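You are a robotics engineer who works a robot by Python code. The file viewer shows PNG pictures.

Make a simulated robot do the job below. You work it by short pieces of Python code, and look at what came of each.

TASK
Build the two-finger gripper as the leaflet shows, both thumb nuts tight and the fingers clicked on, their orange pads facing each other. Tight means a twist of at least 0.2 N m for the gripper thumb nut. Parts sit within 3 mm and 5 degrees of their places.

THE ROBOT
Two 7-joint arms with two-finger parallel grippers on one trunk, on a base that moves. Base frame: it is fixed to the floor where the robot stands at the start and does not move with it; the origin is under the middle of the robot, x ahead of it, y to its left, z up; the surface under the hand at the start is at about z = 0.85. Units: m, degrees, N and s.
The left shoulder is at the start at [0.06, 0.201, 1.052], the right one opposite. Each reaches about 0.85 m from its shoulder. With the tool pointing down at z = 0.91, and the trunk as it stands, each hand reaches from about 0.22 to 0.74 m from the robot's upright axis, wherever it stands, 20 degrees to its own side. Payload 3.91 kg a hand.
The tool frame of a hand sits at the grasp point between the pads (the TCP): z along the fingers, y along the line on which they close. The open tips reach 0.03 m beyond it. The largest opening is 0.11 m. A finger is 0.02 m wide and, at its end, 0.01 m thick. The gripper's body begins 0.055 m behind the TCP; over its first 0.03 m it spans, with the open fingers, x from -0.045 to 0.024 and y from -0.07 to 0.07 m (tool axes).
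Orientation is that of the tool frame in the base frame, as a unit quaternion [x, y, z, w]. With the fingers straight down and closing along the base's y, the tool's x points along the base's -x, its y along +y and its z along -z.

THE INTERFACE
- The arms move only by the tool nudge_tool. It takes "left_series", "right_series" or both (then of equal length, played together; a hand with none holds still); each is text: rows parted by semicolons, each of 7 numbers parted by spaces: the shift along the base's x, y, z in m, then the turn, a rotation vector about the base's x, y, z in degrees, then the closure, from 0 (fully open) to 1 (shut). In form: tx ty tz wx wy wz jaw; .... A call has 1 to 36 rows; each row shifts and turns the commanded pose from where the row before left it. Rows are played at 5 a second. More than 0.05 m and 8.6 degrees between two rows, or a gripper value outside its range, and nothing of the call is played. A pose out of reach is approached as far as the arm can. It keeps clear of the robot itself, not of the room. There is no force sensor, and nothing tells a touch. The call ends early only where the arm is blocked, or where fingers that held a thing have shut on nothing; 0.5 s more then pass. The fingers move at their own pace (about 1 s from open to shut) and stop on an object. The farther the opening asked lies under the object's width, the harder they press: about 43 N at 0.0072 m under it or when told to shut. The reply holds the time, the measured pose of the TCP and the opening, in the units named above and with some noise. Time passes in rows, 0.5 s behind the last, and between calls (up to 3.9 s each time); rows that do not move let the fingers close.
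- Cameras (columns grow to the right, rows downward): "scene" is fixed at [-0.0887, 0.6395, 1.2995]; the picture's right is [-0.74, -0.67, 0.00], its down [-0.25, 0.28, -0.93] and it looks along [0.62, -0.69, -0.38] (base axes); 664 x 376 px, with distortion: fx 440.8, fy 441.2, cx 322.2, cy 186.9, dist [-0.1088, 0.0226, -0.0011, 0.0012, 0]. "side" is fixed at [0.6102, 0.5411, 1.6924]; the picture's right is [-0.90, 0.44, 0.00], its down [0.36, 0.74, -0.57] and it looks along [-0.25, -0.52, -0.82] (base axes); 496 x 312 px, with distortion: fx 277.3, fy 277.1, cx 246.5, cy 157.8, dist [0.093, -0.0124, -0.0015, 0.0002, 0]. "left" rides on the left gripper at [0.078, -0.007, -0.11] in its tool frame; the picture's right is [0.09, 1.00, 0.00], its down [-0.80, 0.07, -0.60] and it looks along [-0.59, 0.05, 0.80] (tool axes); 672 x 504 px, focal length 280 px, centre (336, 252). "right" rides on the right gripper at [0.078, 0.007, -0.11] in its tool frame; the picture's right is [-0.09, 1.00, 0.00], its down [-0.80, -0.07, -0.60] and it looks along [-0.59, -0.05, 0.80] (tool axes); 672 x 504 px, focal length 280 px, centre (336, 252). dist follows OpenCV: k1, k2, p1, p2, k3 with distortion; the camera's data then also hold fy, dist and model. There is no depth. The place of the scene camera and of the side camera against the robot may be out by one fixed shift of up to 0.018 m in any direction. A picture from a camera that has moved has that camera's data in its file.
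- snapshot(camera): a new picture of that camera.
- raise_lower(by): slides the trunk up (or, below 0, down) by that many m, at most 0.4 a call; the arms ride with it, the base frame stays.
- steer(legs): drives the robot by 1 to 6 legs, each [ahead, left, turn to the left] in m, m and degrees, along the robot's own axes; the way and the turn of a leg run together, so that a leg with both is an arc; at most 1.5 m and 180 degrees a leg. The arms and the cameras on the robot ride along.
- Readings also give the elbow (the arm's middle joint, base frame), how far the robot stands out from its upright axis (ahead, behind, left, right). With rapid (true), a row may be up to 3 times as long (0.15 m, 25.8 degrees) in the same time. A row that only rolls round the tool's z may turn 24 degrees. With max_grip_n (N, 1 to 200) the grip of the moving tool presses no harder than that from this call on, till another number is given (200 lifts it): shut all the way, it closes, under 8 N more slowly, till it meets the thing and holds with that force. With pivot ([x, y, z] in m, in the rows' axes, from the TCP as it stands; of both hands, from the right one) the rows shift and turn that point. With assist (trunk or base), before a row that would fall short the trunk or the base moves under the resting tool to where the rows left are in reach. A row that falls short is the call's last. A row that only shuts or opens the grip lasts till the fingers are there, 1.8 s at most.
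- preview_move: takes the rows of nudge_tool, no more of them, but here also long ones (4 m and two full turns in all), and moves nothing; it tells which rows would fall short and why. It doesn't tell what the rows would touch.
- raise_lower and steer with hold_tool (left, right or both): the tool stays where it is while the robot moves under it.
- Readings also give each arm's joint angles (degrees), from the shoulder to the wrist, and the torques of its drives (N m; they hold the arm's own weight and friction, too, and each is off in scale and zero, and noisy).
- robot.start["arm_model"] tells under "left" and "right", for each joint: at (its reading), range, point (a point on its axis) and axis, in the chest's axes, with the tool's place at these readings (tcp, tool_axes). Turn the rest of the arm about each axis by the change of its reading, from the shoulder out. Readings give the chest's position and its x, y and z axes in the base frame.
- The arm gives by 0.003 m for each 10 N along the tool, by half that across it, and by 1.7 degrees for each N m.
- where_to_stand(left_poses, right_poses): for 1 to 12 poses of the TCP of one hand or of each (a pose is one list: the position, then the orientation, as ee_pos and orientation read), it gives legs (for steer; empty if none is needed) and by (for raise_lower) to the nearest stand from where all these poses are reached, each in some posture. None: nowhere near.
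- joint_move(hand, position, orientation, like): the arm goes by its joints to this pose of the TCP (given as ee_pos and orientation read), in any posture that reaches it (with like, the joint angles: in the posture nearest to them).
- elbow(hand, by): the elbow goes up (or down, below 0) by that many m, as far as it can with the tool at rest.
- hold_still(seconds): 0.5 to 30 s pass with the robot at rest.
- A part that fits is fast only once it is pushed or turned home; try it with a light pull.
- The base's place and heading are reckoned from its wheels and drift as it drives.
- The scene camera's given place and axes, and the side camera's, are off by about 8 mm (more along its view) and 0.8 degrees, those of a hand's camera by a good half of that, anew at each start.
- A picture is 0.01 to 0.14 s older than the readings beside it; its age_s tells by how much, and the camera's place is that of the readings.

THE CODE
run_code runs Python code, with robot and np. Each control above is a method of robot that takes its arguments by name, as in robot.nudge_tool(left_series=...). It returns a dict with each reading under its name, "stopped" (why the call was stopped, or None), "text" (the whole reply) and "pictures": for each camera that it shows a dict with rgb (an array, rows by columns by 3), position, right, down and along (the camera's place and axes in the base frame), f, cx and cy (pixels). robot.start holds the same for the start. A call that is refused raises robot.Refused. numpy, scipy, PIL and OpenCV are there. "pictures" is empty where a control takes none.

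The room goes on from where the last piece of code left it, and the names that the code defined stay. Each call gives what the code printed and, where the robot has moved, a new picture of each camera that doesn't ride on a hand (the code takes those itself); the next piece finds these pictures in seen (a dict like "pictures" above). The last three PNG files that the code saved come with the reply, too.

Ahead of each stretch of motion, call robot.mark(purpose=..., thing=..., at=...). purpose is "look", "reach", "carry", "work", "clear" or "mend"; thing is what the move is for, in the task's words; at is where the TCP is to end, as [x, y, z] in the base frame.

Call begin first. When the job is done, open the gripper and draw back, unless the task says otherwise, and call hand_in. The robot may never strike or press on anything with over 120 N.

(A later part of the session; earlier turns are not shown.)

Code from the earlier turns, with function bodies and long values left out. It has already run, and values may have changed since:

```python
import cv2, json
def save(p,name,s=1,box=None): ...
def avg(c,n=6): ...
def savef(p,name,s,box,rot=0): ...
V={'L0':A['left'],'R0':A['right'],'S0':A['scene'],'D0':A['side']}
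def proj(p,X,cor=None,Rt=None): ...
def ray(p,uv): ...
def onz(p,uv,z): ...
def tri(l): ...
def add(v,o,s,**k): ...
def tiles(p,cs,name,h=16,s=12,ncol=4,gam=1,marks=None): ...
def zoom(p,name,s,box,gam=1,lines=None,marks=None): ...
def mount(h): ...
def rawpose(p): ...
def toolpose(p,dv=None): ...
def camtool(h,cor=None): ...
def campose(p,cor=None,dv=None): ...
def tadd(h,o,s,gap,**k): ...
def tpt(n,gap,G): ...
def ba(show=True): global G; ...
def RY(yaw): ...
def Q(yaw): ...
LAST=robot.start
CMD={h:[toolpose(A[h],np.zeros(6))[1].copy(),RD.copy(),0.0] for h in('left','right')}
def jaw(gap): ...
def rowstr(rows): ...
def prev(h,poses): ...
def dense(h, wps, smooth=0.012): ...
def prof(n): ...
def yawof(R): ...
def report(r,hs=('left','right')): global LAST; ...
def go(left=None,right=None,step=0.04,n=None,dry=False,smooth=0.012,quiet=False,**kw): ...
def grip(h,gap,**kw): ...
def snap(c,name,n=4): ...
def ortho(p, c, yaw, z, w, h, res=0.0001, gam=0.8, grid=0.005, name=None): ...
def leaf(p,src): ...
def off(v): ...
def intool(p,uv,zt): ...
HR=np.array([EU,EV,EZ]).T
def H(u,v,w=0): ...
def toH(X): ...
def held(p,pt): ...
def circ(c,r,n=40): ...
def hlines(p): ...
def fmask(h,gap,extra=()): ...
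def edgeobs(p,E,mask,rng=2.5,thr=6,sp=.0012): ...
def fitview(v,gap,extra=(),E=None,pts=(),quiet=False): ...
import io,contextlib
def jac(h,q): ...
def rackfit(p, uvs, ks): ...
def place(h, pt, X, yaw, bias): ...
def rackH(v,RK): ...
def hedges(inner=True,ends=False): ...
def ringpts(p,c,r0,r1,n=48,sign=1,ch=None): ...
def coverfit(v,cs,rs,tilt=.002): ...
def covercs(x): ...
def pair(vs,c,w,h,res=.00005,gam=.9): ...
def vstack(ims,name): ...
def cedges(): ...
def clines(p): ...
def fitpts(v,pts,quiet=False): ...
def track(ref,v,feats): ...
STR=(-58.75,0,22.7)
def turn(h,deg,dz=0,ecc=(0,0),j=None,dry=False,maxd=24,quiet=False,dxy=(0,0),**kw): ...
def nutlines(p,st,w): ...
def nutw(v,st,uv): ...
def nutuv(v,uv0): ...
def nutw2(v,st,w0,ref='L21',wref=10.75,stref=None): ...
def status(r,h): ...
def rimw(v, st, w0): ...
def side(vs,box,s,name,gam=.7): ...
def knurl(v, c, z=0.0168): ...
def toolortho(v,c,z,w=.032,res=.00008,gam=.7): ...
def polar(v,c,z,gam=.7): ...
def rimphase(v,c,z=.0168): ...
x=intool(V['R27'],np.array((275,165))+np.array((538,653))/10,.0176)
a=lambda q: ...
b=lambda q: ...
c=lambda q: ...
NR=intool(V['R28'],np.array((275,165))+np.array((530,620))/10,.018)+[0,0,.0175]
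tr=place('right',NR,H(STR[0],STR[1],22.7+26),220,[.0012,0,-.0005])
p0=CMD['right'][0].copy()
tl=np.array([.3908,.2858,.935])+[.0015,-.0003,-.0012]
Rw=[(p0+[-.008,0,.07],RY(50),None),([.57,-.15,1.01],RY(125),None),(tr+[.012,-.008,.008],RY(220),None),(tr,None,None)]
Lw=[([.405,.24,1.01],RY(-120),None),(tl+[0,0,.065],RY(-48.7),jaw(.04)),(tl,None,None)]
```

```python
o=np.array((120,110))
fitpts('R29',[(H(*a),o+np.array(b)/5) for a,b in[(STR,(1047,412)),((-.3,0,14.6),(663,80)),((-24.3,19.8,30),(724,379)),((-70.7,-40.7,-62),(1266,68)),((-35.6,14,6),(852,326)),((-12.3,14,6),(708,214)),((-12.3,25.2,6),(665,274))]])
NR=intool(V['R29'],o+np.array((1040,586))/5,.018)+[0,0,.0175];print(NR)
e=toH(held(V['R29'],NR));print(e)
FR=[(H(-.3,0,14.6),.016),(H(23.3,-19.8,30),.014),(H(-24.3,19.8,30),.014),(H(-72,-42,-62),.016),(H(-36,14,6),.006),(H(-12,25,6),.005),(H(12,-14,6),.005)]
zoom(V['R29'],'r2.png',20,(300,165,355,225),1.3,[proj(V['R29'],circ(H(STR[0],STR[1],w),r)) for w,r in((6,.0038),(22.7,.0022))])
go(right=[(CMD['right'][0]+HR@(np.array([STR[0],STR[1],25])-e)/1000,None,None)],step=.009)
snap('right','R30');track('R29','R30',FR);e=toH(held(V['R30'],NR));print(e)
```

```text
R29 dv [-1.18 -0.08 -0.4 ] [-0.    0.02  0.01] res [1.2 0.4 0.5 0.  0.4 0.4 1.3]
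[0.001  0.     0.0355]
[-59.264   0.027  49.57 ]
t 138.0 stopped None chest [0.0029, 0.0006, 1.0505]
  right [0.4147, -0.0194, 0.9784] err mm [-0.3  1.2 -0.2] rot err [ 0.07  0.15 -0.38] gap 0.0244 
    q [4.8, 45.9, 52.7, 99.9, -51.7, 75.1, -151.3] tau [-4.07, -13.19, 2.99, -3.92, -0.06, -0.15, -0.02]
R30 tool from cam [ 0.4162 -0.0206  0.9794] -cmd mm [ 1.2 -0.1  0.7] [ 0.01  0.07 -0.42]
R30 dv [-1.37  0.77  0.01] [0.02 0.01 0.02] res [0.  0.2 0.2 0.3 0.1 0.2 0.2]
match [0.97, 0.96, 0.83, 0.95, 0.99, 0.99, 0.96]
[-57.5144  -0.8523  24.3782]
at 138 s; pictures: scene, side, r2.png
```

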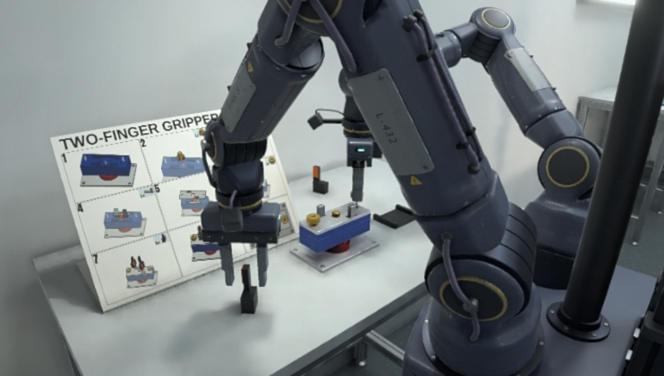

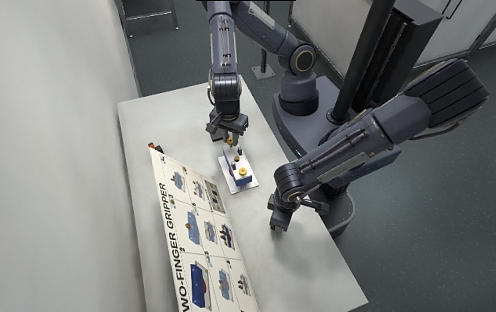

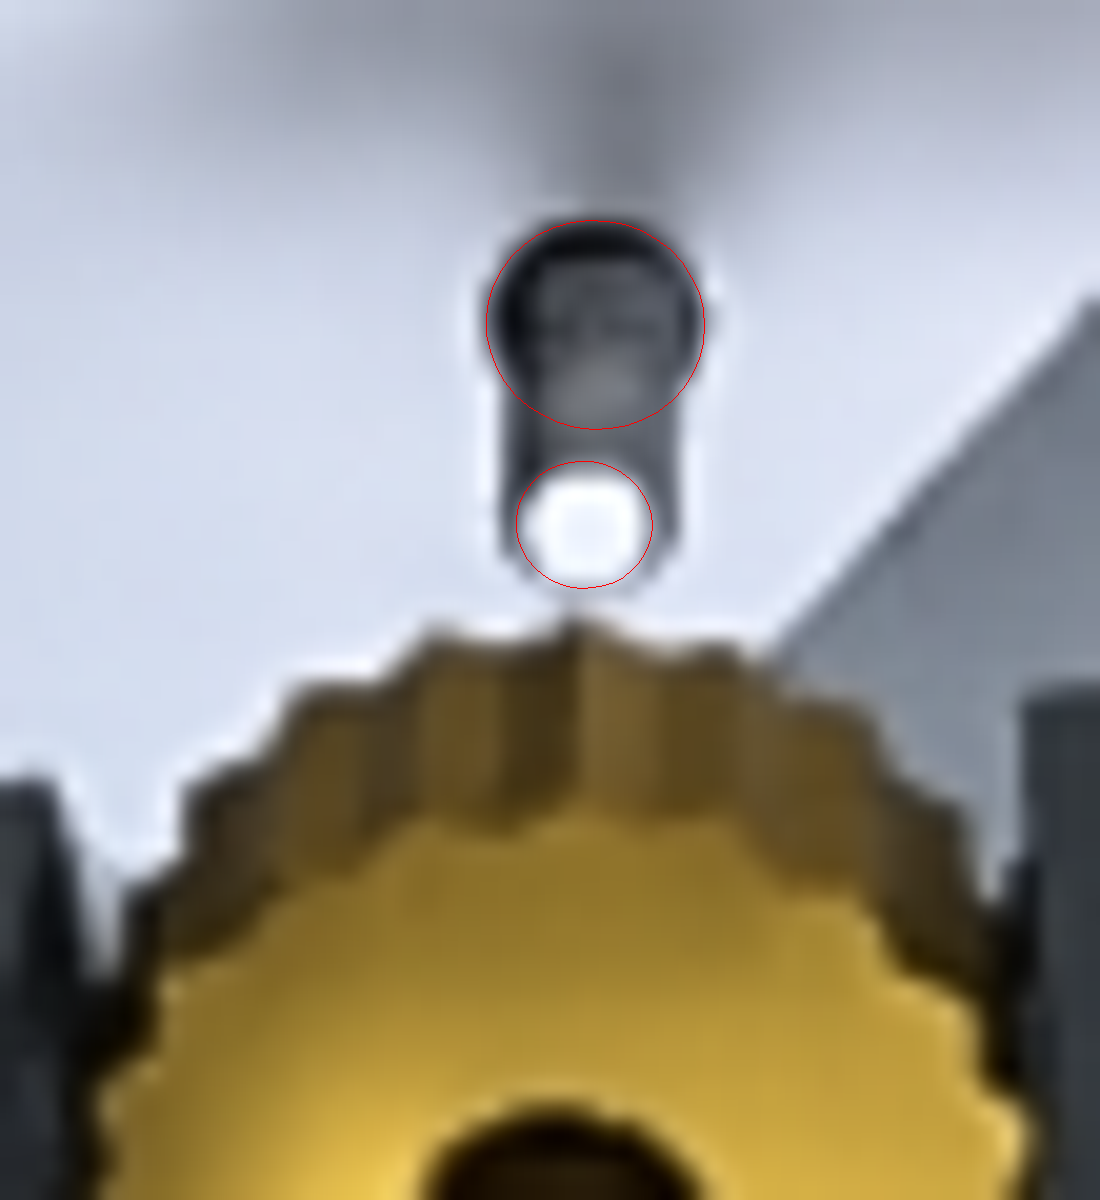

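```python
t1=CMD['right'][0]+HR@((np.array([STR[0],STR[1],e[2]])-e)*1.15+[0,0,-.8])/1000
go(right=[(t1,None,None)],n=2)
snap('right','R31');track('R29','R31',FR);e=toH(held(V['R31'],NR));print(e)
if np.hypot(e[0]-STR[0],e[1]-STR[1])<.9:
    t1=CMD['right'][0]+HR@(np.array([STR[0],STR[1],e[2]-.3])-e)/1000
    go(right=[(t1,None,None),(t1-[0,0,.004],None,None)],n=4,smooth=.0002)
    snap('right','R32');track('R29','R32',FR);e=toH(held(V['R32'],NR));print(e)
    zoom(V['R32'],'r.png',10,(275,165,380,270),.8,[proj(V['R28'],circ(NR-[0,0,.0175],r),Rt=camtool('right')) for r in(.0037,.0125)])
```

```text
t 138.7 stopped None chest [0.0029, 0.0006, 1.0505]
  right [0.4127, -0.0226, 0.9784] err mm [-1.2 -0.7  0.6] rot err [ 0.07  0.15 -0.38] gap 0.0244 
    q [5.2, 45.5, 52.8, 100.5, -51.6, 74.9, -151.3] tau [-4.3, -13.75, 3.14, -3.84, 0.08, -0.03, -0.04]
R31 tool from cam [ 0.4145 -0.021   0.9797] -cmd mm [0.5 0.9 1.9] [ 0.11  0.28 -0.4 ]
R31 dv [-1.16 -0.84 -0.09] [ 0.   -0.01  0.02] res [0.1 0.1 0.3 0.1 0.2 0.2 0.2]
match [0.96, 0.94, 0.84, 0.96, 0.99, 0.99, 0.97]
[-59.5732   0.6582  24.6368]
at 139 s; pictures: scene, side
```

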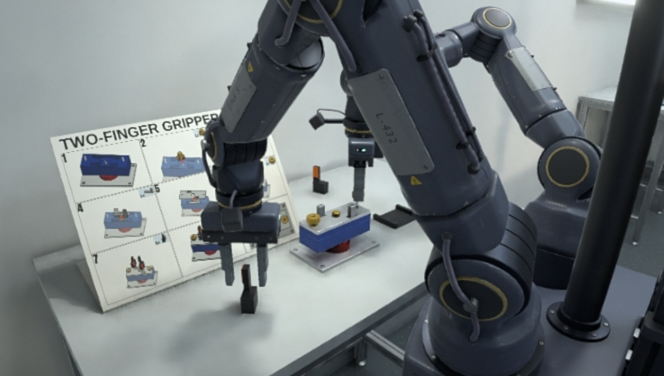

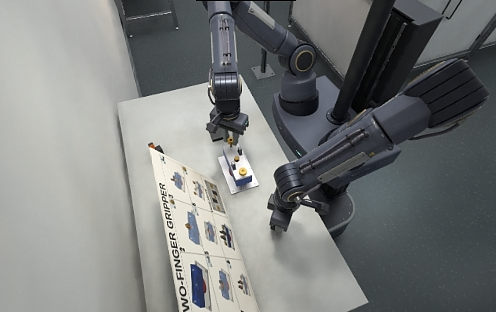

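```python
t1=CMD['right'][0]+HR@((np.array([STR[0],STR[1],e[2]])-e)*.55+[0,0,-2.0])/1000
go(right=[(t1,None,None)],n=2)
snap('right','R32');track('R29','R32',FR);e=toH(held(V['R32'],NR));print(e)
if np.hypot(e[0]-STR[0],e[1]-STR[1])<.7:
    t1=CMD['right'][0]+HR@((np.array([STR[0],STR[1],e[2]])-e)*.6+[0,0,-4])/1000
    go(right=[(t1,None,None)],n=3)
    snap('right','R32');track('R29','R32',FR);e=toH(held(V['R32'],NR));print(e)
zoom(V['R32'],'r.png',10,(275,165,380,270),.8,[proj(V['R28'],circ(NR-[0,0,.0175],r),Rt=camtool('right')) for r in(.0037,.0125)])
```

```text
t 139.3 stopped None chest [0.0029, 0.0006, 1.0505]
  right [0.4124, -0.0222, 0.9786] err mm [-1.9 -0.7  2.8] rot err [ 0.07  0.15 -0.38] gap 0.0244 
    q [5.1, 45.7, 52.7, 100.6, -51.8, 74.7, -151.0] tau [-4.79, -13.48, 2.84, -3.81, -0.01, -0.11, 0.0]
R32 tool from cam [ 0.4132 -0.0204  0.978 ] -cmd mm [-1.1  1.1  2.2] [ 0.01  0.21 -0.42]
R32 dv [-0.41 -0.94 -0.03] [ 0.02 -0.01  0.03] res [0.1 0.1 0.4 0.2 0.1 0.2 0.2]
match [0.97, 0.94, 0.81, 0.96, 0.99, 0.99, 0.97]
[-59.166    1.1747  22.9945]
at 139 s; pictures: scene, side, r.png
```

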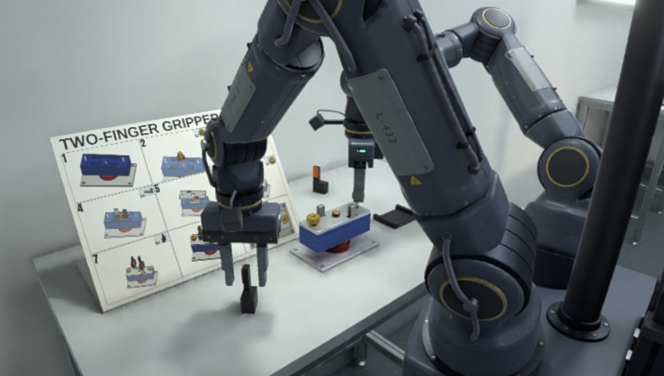

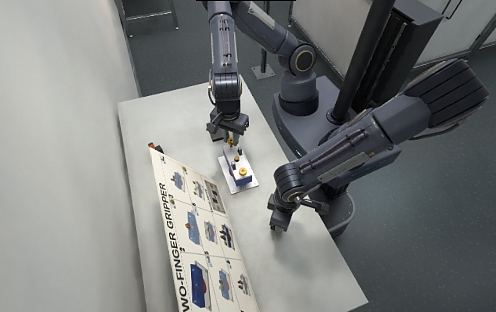

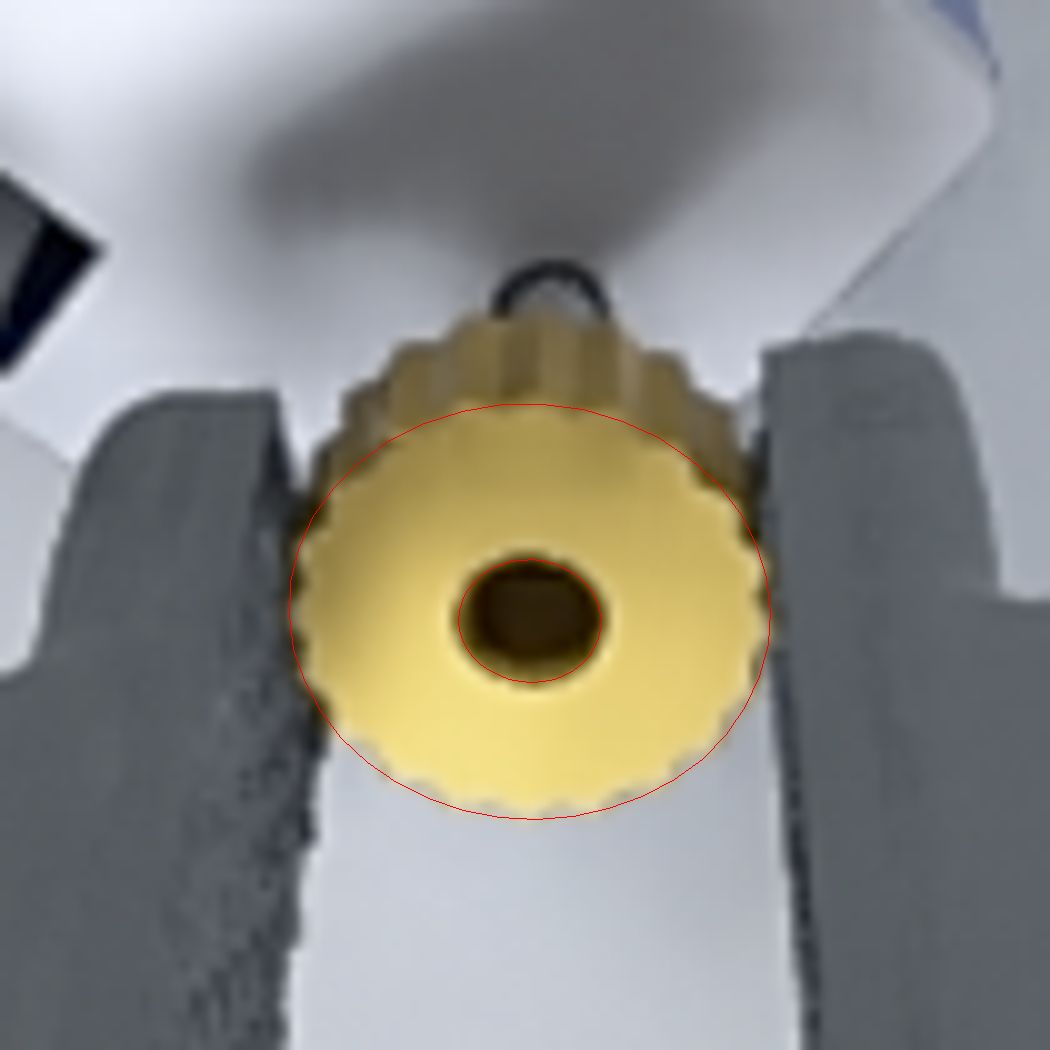

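```python
t1=CMD['right'][0]+HR@((np.array([STR[0],STR[1],e[2]])-e)*.85)/1000
go(right=[(t1,None,None),(t1-[0,0,.003],None,None)],n=4,smooth=.0002)
snap('right','R33');track('R29','R33',FR);e=toH(held(V['R33'],NR));print(e)
zoom(V['R33'],'r.png',10,(275,165,380,270),.8,[proj(V['R28'],circ(NR-[0,0,.0175],r),Rt=camtool('right')) for r in(.0037,.0125)])
```

```text
t 140.4 stopped None chest [0.0029, 0.0006, 1.0505]
  right [0.4138, -0.0227, 0.9747] err mm [-1.6 -1.5  1.9] rot err [ 0.07  0.15 -0.38] gap 0.0244 
    q [5.1, 46.1, 52.4, 100.5, -52.1, 74.4, -151.1] tau [-4.09, -12.99, 2.9, -3.83, -0.05, -0.16, -0.04]
R33 tool from cam [ 0.4139 -0.0211  0.974 ] -cmd mm [-1.5  0.1  1.2] [ 0.01  0.19 -0.47]
R33 dv [0.36 0.07 0.38] [ 0.02 -0.01  0.05] res [0.  0.2 0.4 0.2 0.2 0.3 0.2]
match [0.95, 0.93, 0.77, 0.95, 0.99, 0.99, 0.97]
[-58.7548  -0.268   19.3862]
at 140 s; pictures: scene, side, r.png
```

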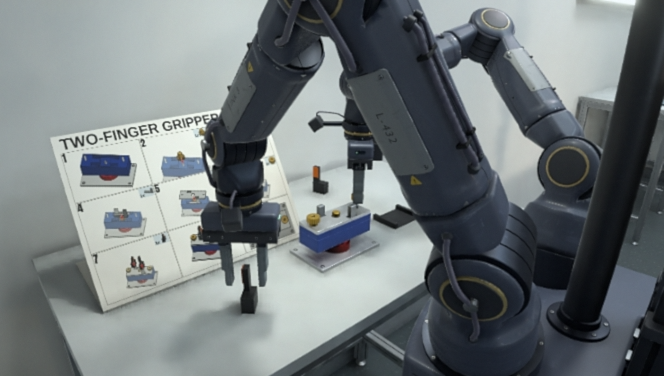

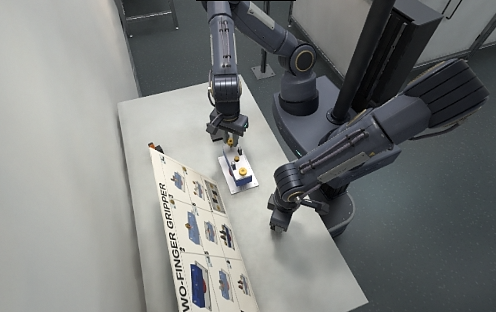

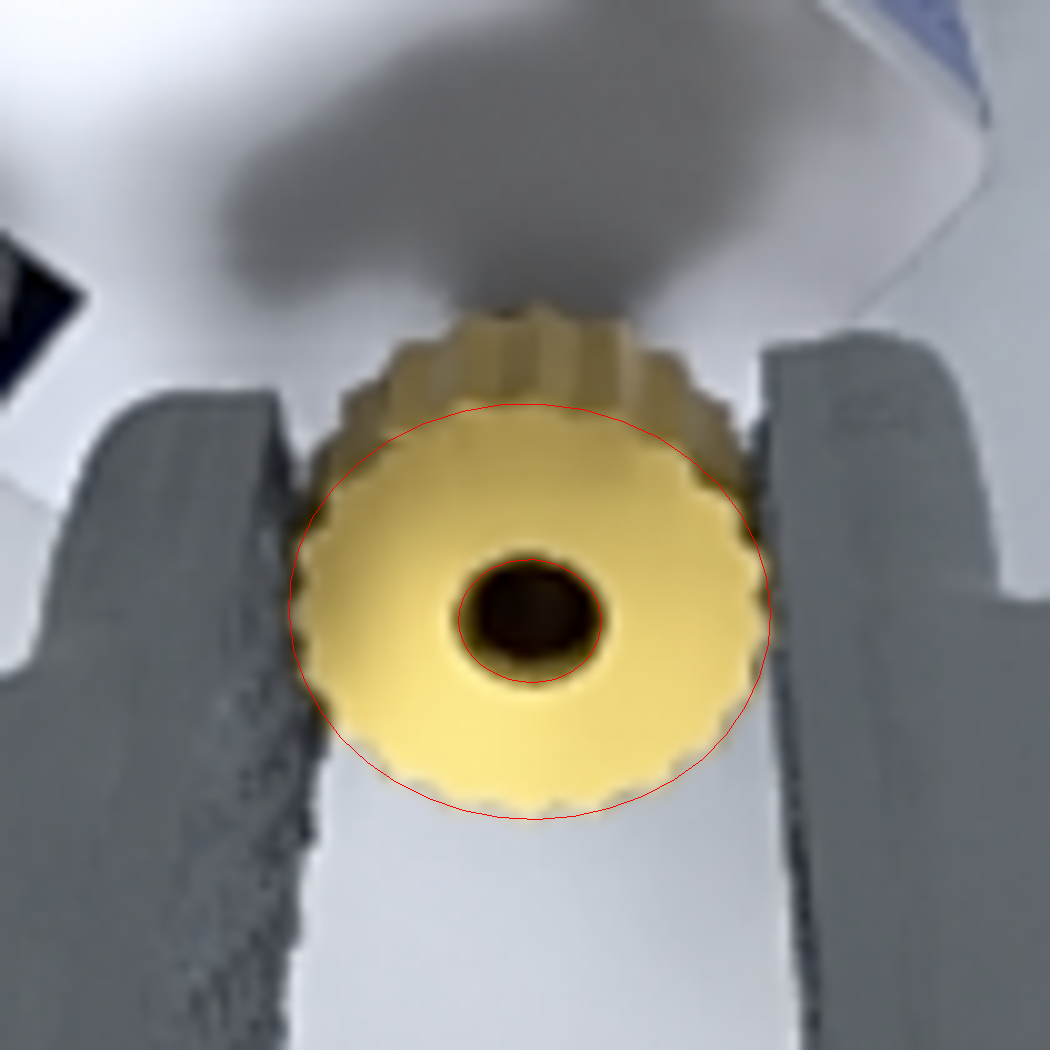

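```python
go(right=[(CMD['right'][0]+HR@np.array([0,.15,10.2-e[2]])/1000,None,None)],n=4)
FR2=[f for i,f in enumerate(FR)]
snap('right','R34');track('R33','R34',FR2);e=toH(held(V['R34'],NR));print(e)
t=turn('right',-360,-.0013,NR[:2],dry=True)
if t=='every row is in reach' and e[2]<12.5:
    robot.mark(purpose='work',thing='thumb nut',at=list(CMD['right'][0]-[0,0,.0047]))
    r=turn('right',-360,-.0013,NR[:2])
    snap('right','R35');track('R34','R35',FR2);e=toH(held(V['R35'],NR));print(e)
    side(['R34','R35'],(288,192,368,252),11,'r.png',.9)
```

```text
t 141.3 stopped None chest [0.0027, 0.0008, 1.0505]
  right [0.414, -0.0218, 0.967] err mm [-1.2 -0.6  3.4] rot err [ 0.18  0.19 -0.23] gap 0.0244 
    q [5.2, 46.7, 51.8, 101.2, -52.8, 73.3, -150.7] tau [-4.18, -12.04, 2.2, -4.03, -0.21, -0.13, -0.06]
R34 tool from cam [ 0.4151 -0.0215  0.9664] -cmd mm [-0.1 -0.3  2.8] [ 0.02  0.14 -0.47]
R34 dv [-1.27  0.43  0.56] [ 0.03 -0.01  0.04] res [0.  0.1 0.2 0.2 0.2 0.1 0.1]
match [0.99, 0.99, 0.98, 0.97, 1.0, 1.0, 0.99]
[-58.799    0.1281  12.0001]
every row is in reach
t 144.8 stopped None chest [0.0016, 0.0003, 1.0509]
  right [0.415, -0.021, 0.9654] err mm [-0.2  0.2  3.1] rot err [ 0.    0.   -0.74] gap 0.0239 
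    q [-52.4, 38.5, -29.6, 101.3, 0.2, 53.2, 167.5] tau [-2.72, -9.27, -0.69, -5.06, -0.09, -0.59, -0.02]
R35 tool from cam [ 0.4153 -0.0209  0.966 ] -cmd mm [0.1 0.3 3.7] [ 0.12  0.03 -0.75]
R35 dv [-1.4  -0.11 -0.16] [-0.   -0.02  0.03] res [0.1 0.1 0.2 0.2 0.1 0.1 0.1]
match [0.99, 0.99, 0.96, 0.92, 0.99, 0.99, 0.99]
[-58.6584  -0.0149  10.8799]
at 145 s; pictures: scene, side, r.png
```

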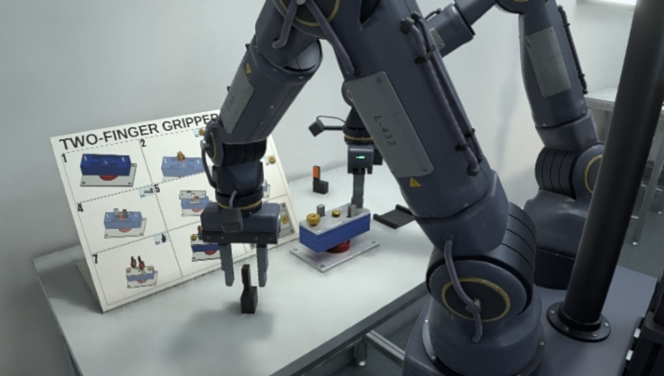

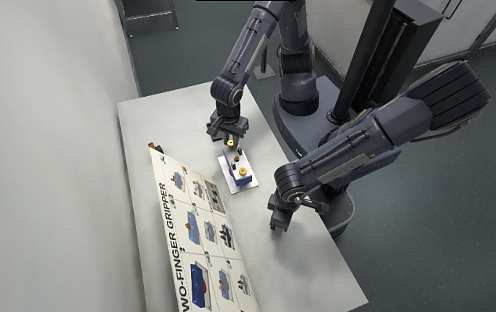

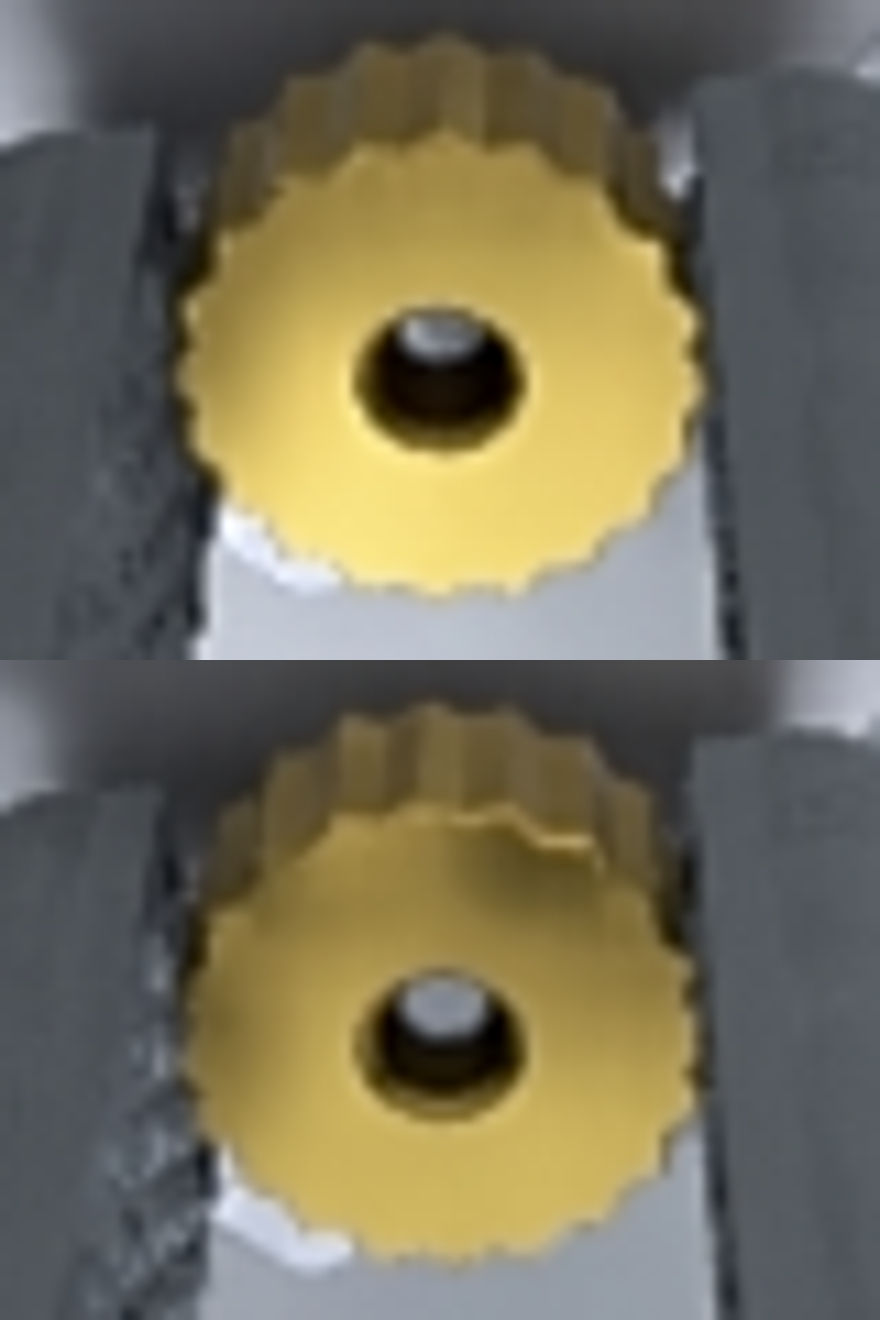

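```python
CR=(CMD['right'][0]+CMD['right'][1]@np.array([NR[0],NR[1],0]))[:2]
def holeuv(v,uv0):
    U=ringpts(V[v],uv0,5.5,10,40,ch=[1,1,-1]);el=cv2.fitEllipse(U.astype(np.float32));return np.array(el[0])
print(nutw('R34',STR,holeuv('R34',(328,226.6))),nutw('R35',STR,holeuv('R35',(328,227))))
for k in range(2):
    grip('right',.031)
    turn('right',360,.0015 if k==0 else 0,dxy=CR-CMD['right'][0][:2],quiet=True)
    grip('right',0,max_grip_n=200)
    v=f'R36_{k}';snap('right',v);track('R34',v,FR2);print('tcp',toH(held(V[v],[0,0,.0355])));w=nutw(v,STR,holeuv(v,holeuv(v,(328,228))))
    r=turn('right',-360,-.00125)
    v=f'R37_{k}';snap('right',v);track('R35',v,FR2);print('tcp',toH(held(V[v],[0,0,.0355])));w=nutw(v,STR,holeuv(v,holeuv(v,(328,228))))
    if abs(r['right_joint torques'][6])>.15 or r['stopped'] or w<7.5: break
side(['R36_0',v],(288,192,368,252),11,'r.png',.9)
```

```text
nut bottom w 11.55 res 0.11
nut bottom w 10.75 res 0.08
11.55 10.75
t 145.6 stopped None chest [0.002, 0.0002, 1.0509]
  right [0.4147, -0.0203, 0.964] err mm [-0.5  0.9  1.7] rot err [ 0.04 -0.11 -0.38] gap 0.0312 
    q [-52.2, 38.7, -29.5, 101.3, 0.2, 53.1, 167.1] tau [-3.37, -11.28, -0.24, -5.39, -0.03, -0.07, -0.08]
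t 149.7 stopped None chest [0.0019, 0.0001, 1.0511]
  right [0.4152, -0.0209, 0.9655] err mm [-0.8 -0.3  1.7] rot err [ 0.14  0.29 -0.01] gap 0.0243 
    q [3.2, 45.4, 48.3, 100.9, -50.7, 71.5, -152.7] tau [-2.77, -13.53, 2.34, -5.11, -0.62, 0.22, -0.06]
R36_0 tool from cam [ 0.4159 -0.0207  0.9666] -cmd mm [-0.1 -0.2  2.8] [0.04 0.29 0.05]
R36_0 dv [-0.77  0.54 -0.7 ] [-0.    0.01 -0.02] res [0.  0.1 0.2 0.1 0.2 0.1 0. ]
match [0.99, 0.99, 0.98, 0.97, 0.97, 1.0, 1.0]
tcp [-58.5089  -0.2442  10.8926]
nut bottom w 10.3 res 0.18
t 153.2 stopped None chest [0.0018, 0.0008, 1.051]
  right [0.4145, -0.0207, 0.9648] err mm [-1.5 -0.1  2.2] rot err [0.11 0.04 0.24] gap 0.0239 
    q [-55.1, 39.8, -33.8, 101.1, 4.0, 53.3, 163.3] tau [-1.47, -10.1, -1.97, -5.12, -0.71, 0.02, -0.01]
R37_0 tool from cam [ 0.4164 -0.0201  0.9639] -cmd mm [0.4 0.4 1.3] [0.24 0.16 0.13]
R37_0 dv [-1.41 -0.17  0.99] [-0.01  0.01 -0.02] res [0.  0.1 0.1 0.1 0.2 0.1 0.1]
match [0.99, 0.99, 0.99, 0.96, 0.97, 1.0, 0.99]
tcp [-58.514   -0.2216   9.8731]
nut bottom w 9.55 res 0.21
t 153.7 stopped None chest [0.0021, 0.0, 1.051]
  right [0.4164, -0.024, 0.9644] err mm [ 0.4 -3.4  1.8] rot err [ 0.07  0.15 -0.23] gap 0.031 
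    q [-54.9, 39.9, -34.0, 101.1, 4.0, 53.4, 163.5] tau [-3.59, -10.29, -0.55, -5.22, 0.01, -0.05, 0.0]
t 157.9 stopped None chest [0.0025, 0.0008, 1.0511]
  right [0.4154, -0.0204, 0.9642] err mm [-0.6  0.2  1.6] rot err [-0.08  0.22 -0.23] gap 0.024 
    q [1.7, 44.5, 45.8, 101.0, -49.5, 70.1, -153.3] tau [-3.38, -14.2, 2.16, -4.71, -0.64, 0.12, 0.01]
R36_1 tool from cam [ 0.4163 -0.0208  0.9643] -cmd mm [ 0.3 -0.2  1.7] [-0.06  0.26 -0.33]
R36_1 dv [-1.39  0.58 -0.17] [ 0.01 -0.    0.02] res [0.1 0.1 0.2 0.1 0.4 0.  0. ]
match [0.99, 0.99, 0.98, 0.97, 0.96, 1.0, 1.0]
tcp [-58.612   -0.1215   9.1771]
nut bottom w 9.45 res 0.18
t 161.5 stopped None chest [0.0015, 0.0003, 1.0521]
  right [0.4143, -0.0201, 0.9628] err mm [-1.7  0.5  1.5] rot err [ 0.22  0.08 -0.38] gap 0.0239 
    q [-55.5, 40.2, -34.5, 101.3, 4.7, 53.0, 163.3] tau [-2.41, -10.73, -1.4, -5.25, -0.39, 0.29, -0.01]
R37_1 tool from cam [ 0.4157 -0.0203  0.9627] -cmd mm [-0.3  0.3  1.4] [ 0.2   0.14 -0.34]
R37_1 dv [-0.82 -0.06  0.49] [ 0.01  0.01 -0.01] res [0.  0.1 0.1 0.1 0.4 0.3 0. ]
match [0.99, 0.99, 0.99, 0.96, 0.94, 0.99, 0.99]
tcp [-58.5822  -0.0922   8.1911]
nut bottom w 8.65 res 0.12
at 161 s; pictures: scene, side, r.png
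```

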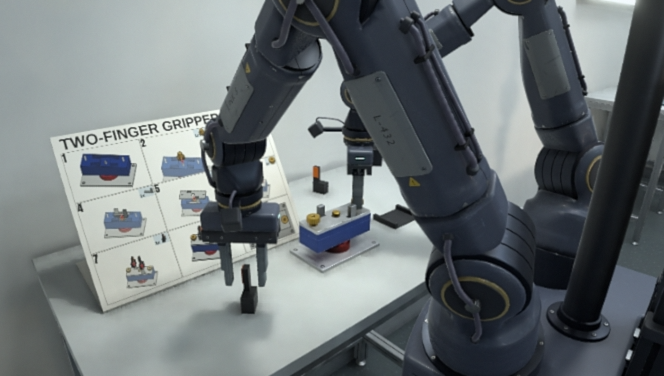

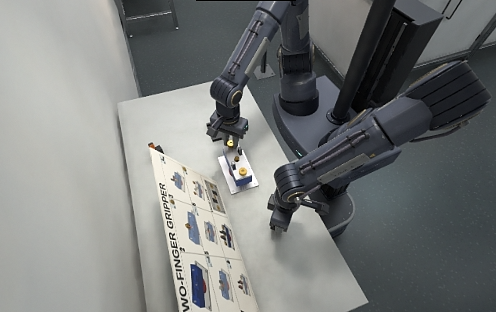

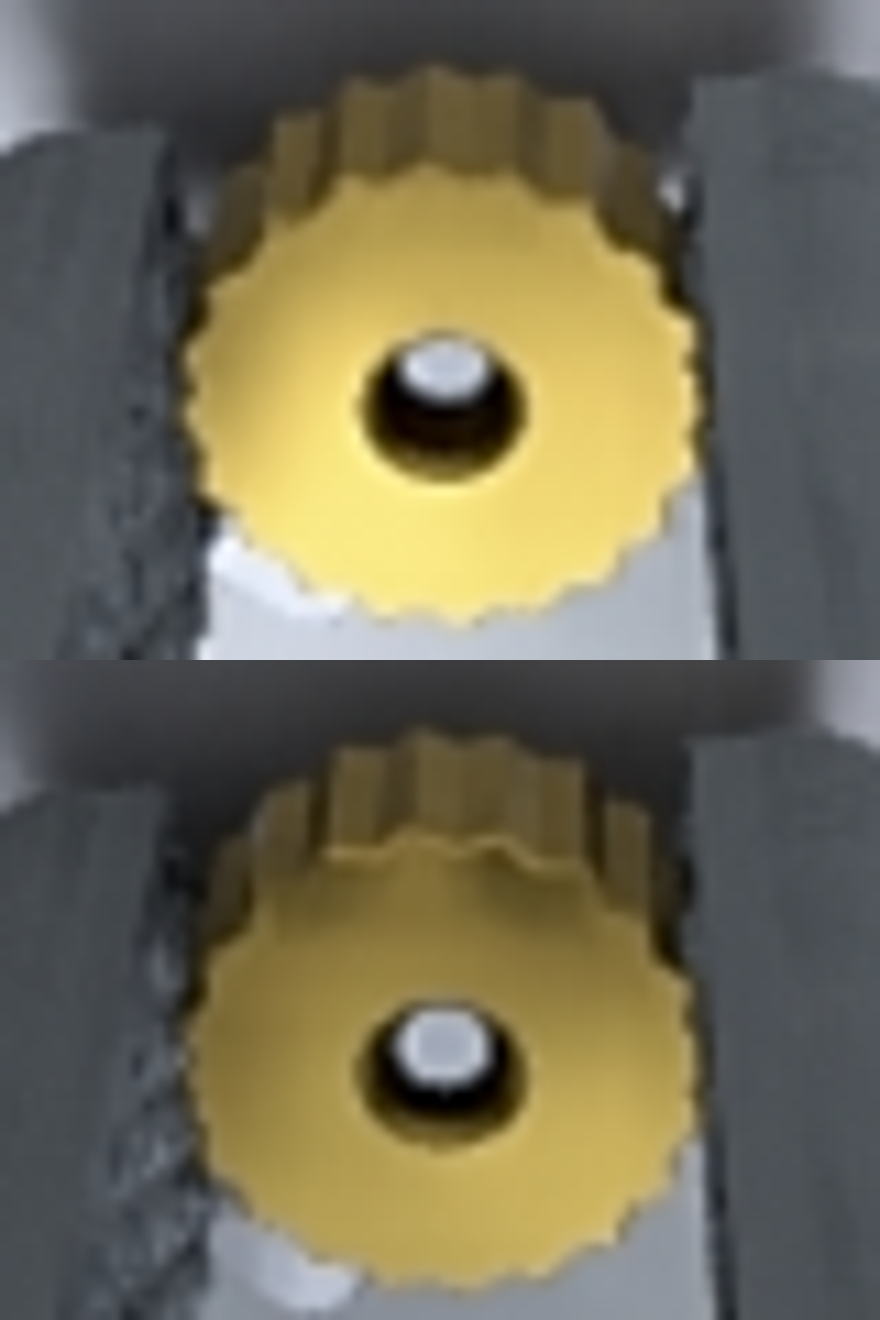

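```python
grip('right',.031)
turn('right',360,.0003,dxy=(HR@np.array([.3,.2,0])/1000)[:2],quiet=True)
r=grip('right',0)
snap('right','R38');cN=intool(V['R38'],holeuv('R38',holeuv('R38',(328,229))),.0175);ph0=rimphase('R38',cN,.0175);print(cN,ph0)
tot=0
for d in[168]+[24]*8:
    r=turn('right',-d,-.001*d/360,quiet=True);tot+=d;s=status(r,'right')
    with contextlib.redirect_stdout(io.StringIO()): snap('right','R39',2)
    ph=rimphase('R39',cN,.0175);print(tot,s,ph)
    if s[0]>.07 or abs((ph-ph0+9)%18-9)>4 or r['stopped']: break
side(['R38','R39'],(288,192,368,252),11,'r.png',.9)
```

```text
t 162.3 stopped None chest [0.0013, 0.0001, 1.0521]
  right [0.4153, -0.0217, 0.9624] err mm [-0.7 -1.1  1.1] rot err [ 0.11  0.04 -0.38] gap 0.0308 
    q [-55.5, 40.3, -34.6, 101.2, 4.5, 53.1, 163.3] tau [-3.65, -10.48, -0.8, -5.03, -0.03, -0.19, 0.0]
t 166.5 stopped None chest [0.0008, 0.0005, 1.0508]
  right [0.4134, -0.0211, 0.9619] err mm [-2.4 -0.9  0.3] rot err [ 0.11  0.04 -0.23] gap 0.0237 
    q [1.2, 44.0, 44.8, 101.4, -49.0, 69.1, -153.6] tau [-2.99, -13.98, 1.96, -4.97, -0.7, 0.2, -0.01]
R38 tool from cam [ 0.4152 -0.021   0.9628] -cmd mm [-0.6 -0.8  1.1] [ 0.05  0.1  -0.29]
[ 0.0003 -0.      0.0175] -1.7
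168 (0.0, -0.05, 0.0237) -8.1
at 168 s; pictures: scene, side, r.png
```

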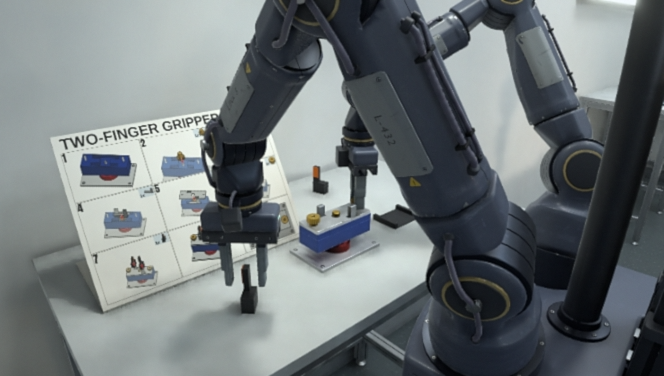

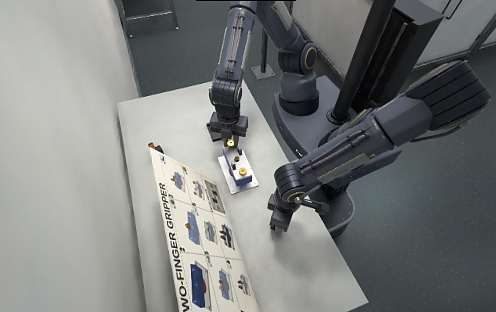

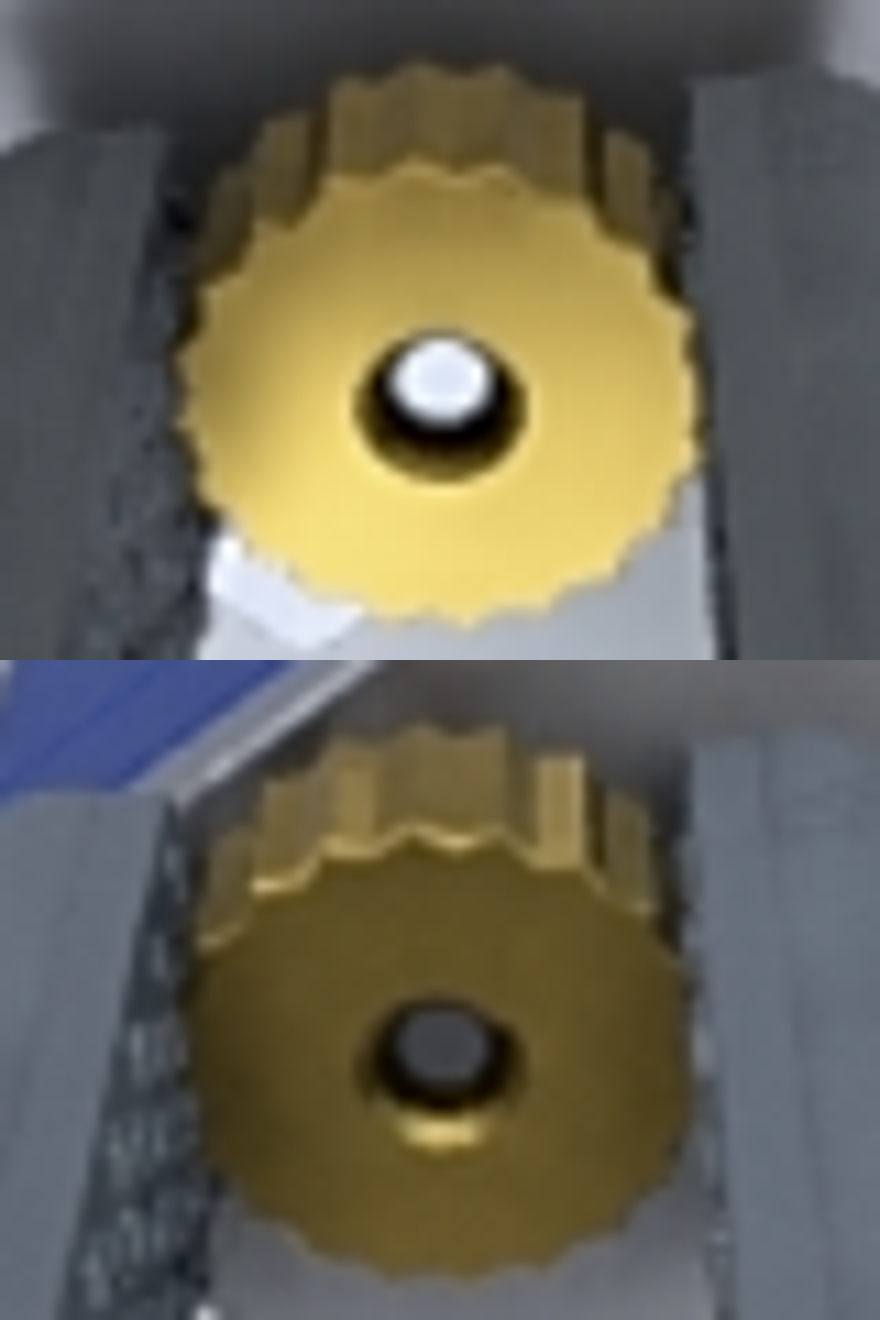

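```python
for d in[48]+[24]*6:
    r=turn('right',-d,-.001*d/360,quiet=True);tot+=d;s=status(r,'right');print(tot,s)
    if s[0]>.07 or abs(s[2]-.0237)>.0005 or r['stopped']: break
snap('right','R40');side(['R39','R40'],(288,192,368,252),11,'r.png',.9);print(r['right_joint angles'])
```

```text
216 (0.0, 0.13, 0.0237)
240 (0.01, 0.08, 0.0237)
264 (0.01, 0.21, 0.0237)
288 (-0.01, -0.24, 0.0237)
312 (0.02, -0.11, 0.0237)
336 (0.0, -0.15, 0.0237)
360 (0.01, 0.13, 0.0237)
R40 tool from cam [ 0.4156 -0.0204  0.9622] -cmd mm [-0.3 -0.2  1.5] [0.19 0.03 0.03]
[-56.6, 40.8, -36.2, 101.5, 6.3, 52.8, 161.5]
at 173 s; pictures: scene, side, r.png
```

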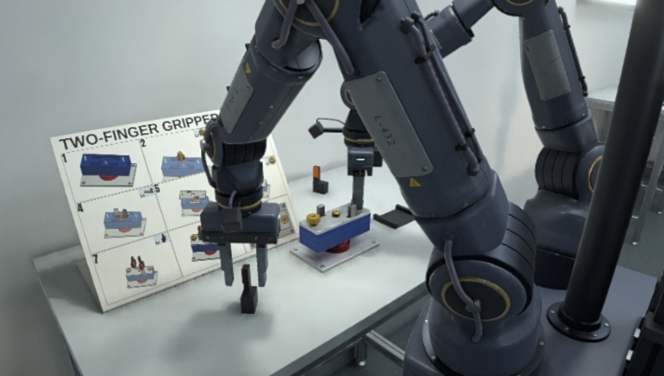

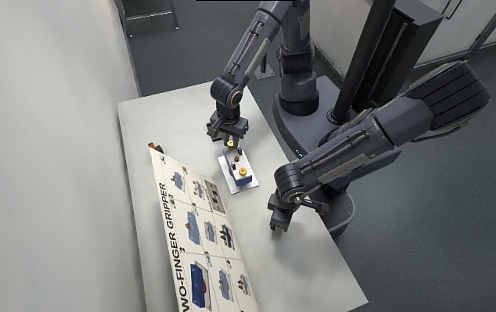

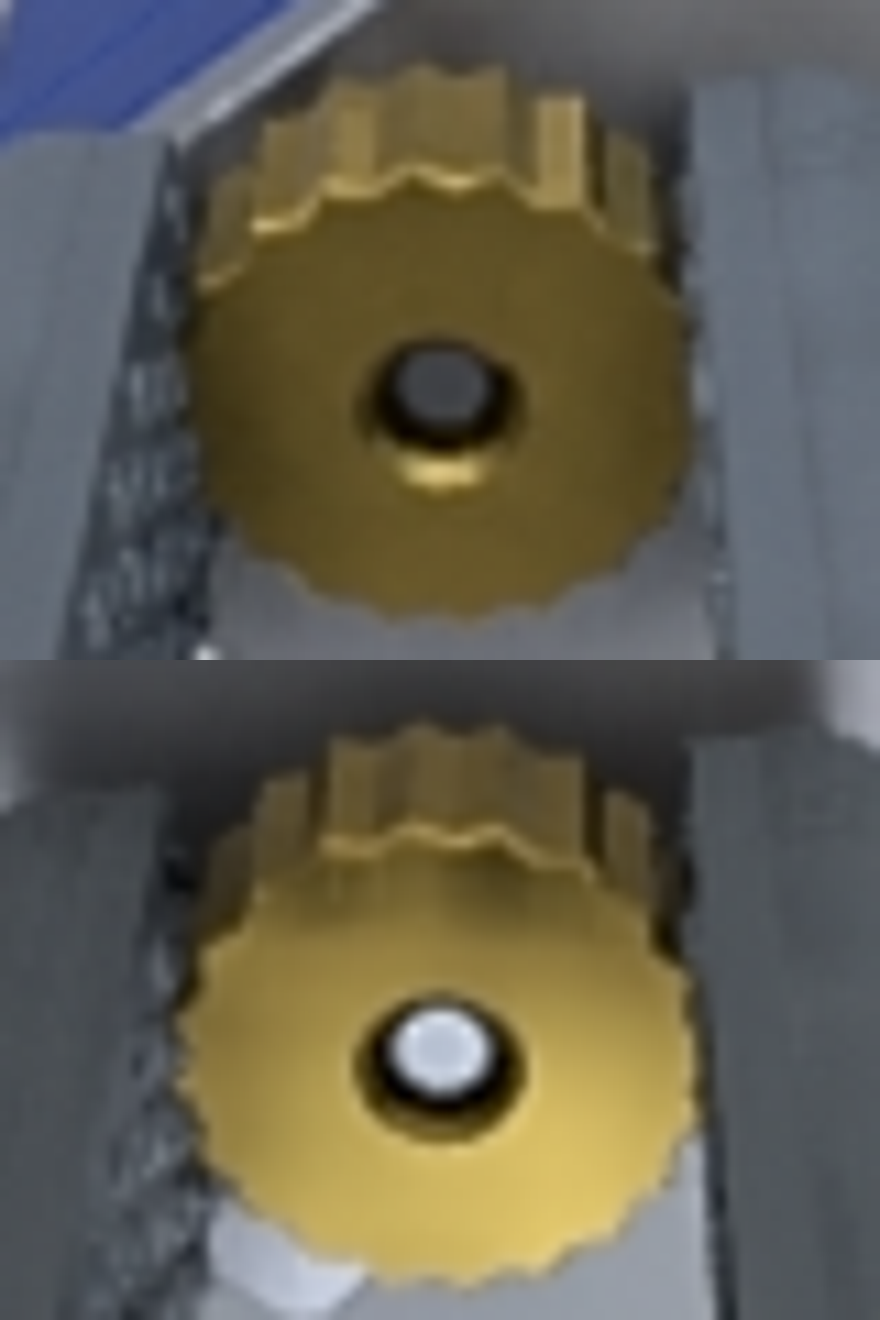

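```python
grip('right',.031)
turn('right',288,.0002,quiet=True)
r=grip('right',0);g0=r['right_finger_gap']
snap('right','R41')
tot=0
for d in[24]*12:
    r=turn('right',-d,-.001*d/360,quiet=True);tot+=d;s=status(r,'right');print(tot,s)
    if s[0]>.07 or abs(s[2]-g0)>.0005 or r['stopped']: break
snap('right','R42');side(['R41','R42'],(288,192,368,252),11,'r.png',.9);print(r['right_joint angles'])
```

```text
t 174.2 stopped None chest [0.0017, 0.0009, 1.0512]
  right [0.416, -0.0226, 0.9605] err mm [ 0.2 -2.4 -0.1] rot err [ 0.11  0.04 -0.38] gap 0.0306 
    q [-56.5, 41.0, -36.3, 101.3, 6.4, 52.9, 161.8] tau [-3.46, -10.4, -0.65, -5.5, 0.04, 0.0, -0.01]
t 177.8 stopped None chest [0.0021, 0.0009, 1.051]
  right [0.4164, -0.0225, 0.9612] err mm [ 0.6 -2.3  0.4] rot err [ 0.14  0.08 -0.16] gap 0.0239 
    q [-8.5, 39.1, 29.9, 101.2, -39.7, 63.0, -88.9] tau [-3.6, -13.09, 2.03, -3.93, 0.05, 0.03, -0.04]
R41 tool from cam [ 0.4169 -0.0224  0.963 ] -cmd mm [ 1.1 -2.1  2.1] [ 0.12  0.18 -0.06]
24 (0.2, 0.31, 0.0238)
R42 tool from cam [ 0.4157 -0.022   0.9616] -cmd mm [-0.1 -1.7  0.8] [0.15 0.21 0.24]
[-12.1, 38.0, 24.8, 101.2, -36.5, 61.3, -67.7]
at 178 s; pictures: scene, side, r.png
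```

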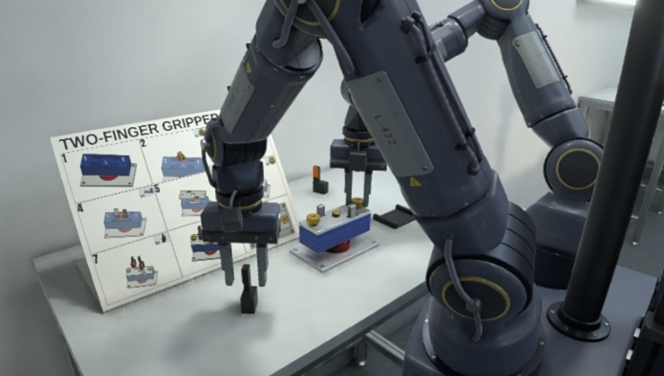

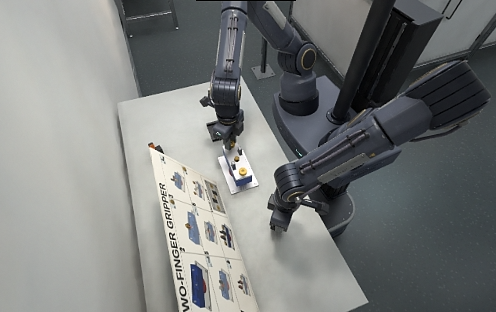

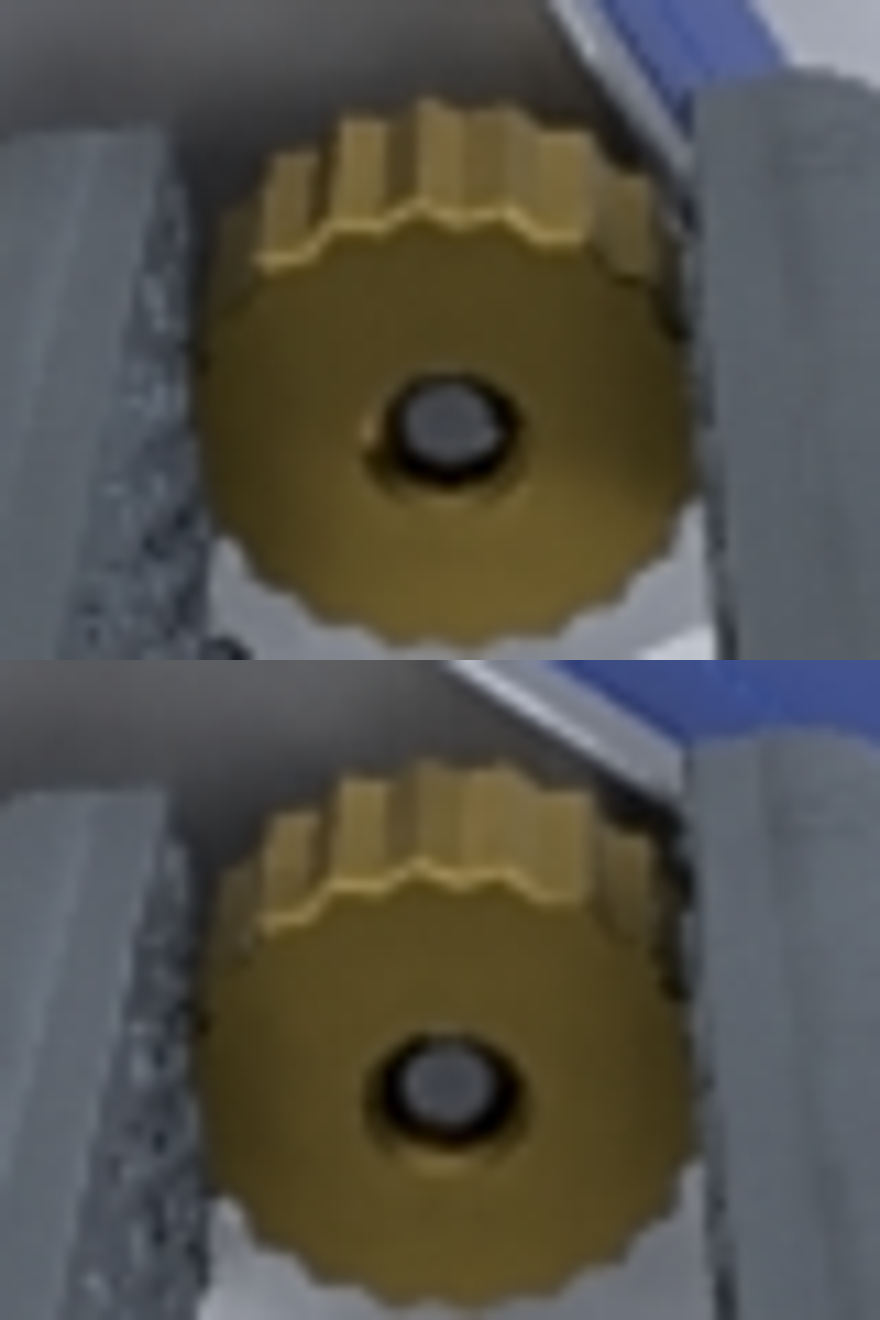

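```python
print({h:(np.round(CMD[h][0],4),yawof(CMD[h][1]),CMD[h][2]) for h in CMD})
```

```text
{'left': (array([0.3923, 0.2855, 0.9338]), np.float64(-48.7), 0.6363636363636365), 'right': (array([ 0.4158, -0.0202,  0.9608]), np.float64(124.00000000000003), 1.0)}
at 178 s; pictures: none, as the robot has not moved
```

```python
robot.mark(purpose='work',thing='thumb nut',at=[float(x) for x in CMD['right'][0]])
for i in range(3):
    r=turn('right',-5,0,quiet=True); s=status(r,'right'); print(s)
    if s[0]>0.28: break
print([round(robot.snapshot(camera='right')['right_joint torques'][6],2) for i in range(8)])
```

```text
(0.27, 0.23, 0.0239)
(0.33, 0.65, 0.0239)
Traceback (most recent call last):
  File "code87", line 5, in <module>
    print([round(robot.snapshot(camera='right')['right_joint torques'][6],2) for i in range(8)])
                 ~~~~~~~~~~~~~~~~~~~~~~~~~~~~~~^^^^^^^^^^^^^^^^^^^^^^^
KeyError: 'right_joint torques'
at 179 s; pictures: scene, side
```

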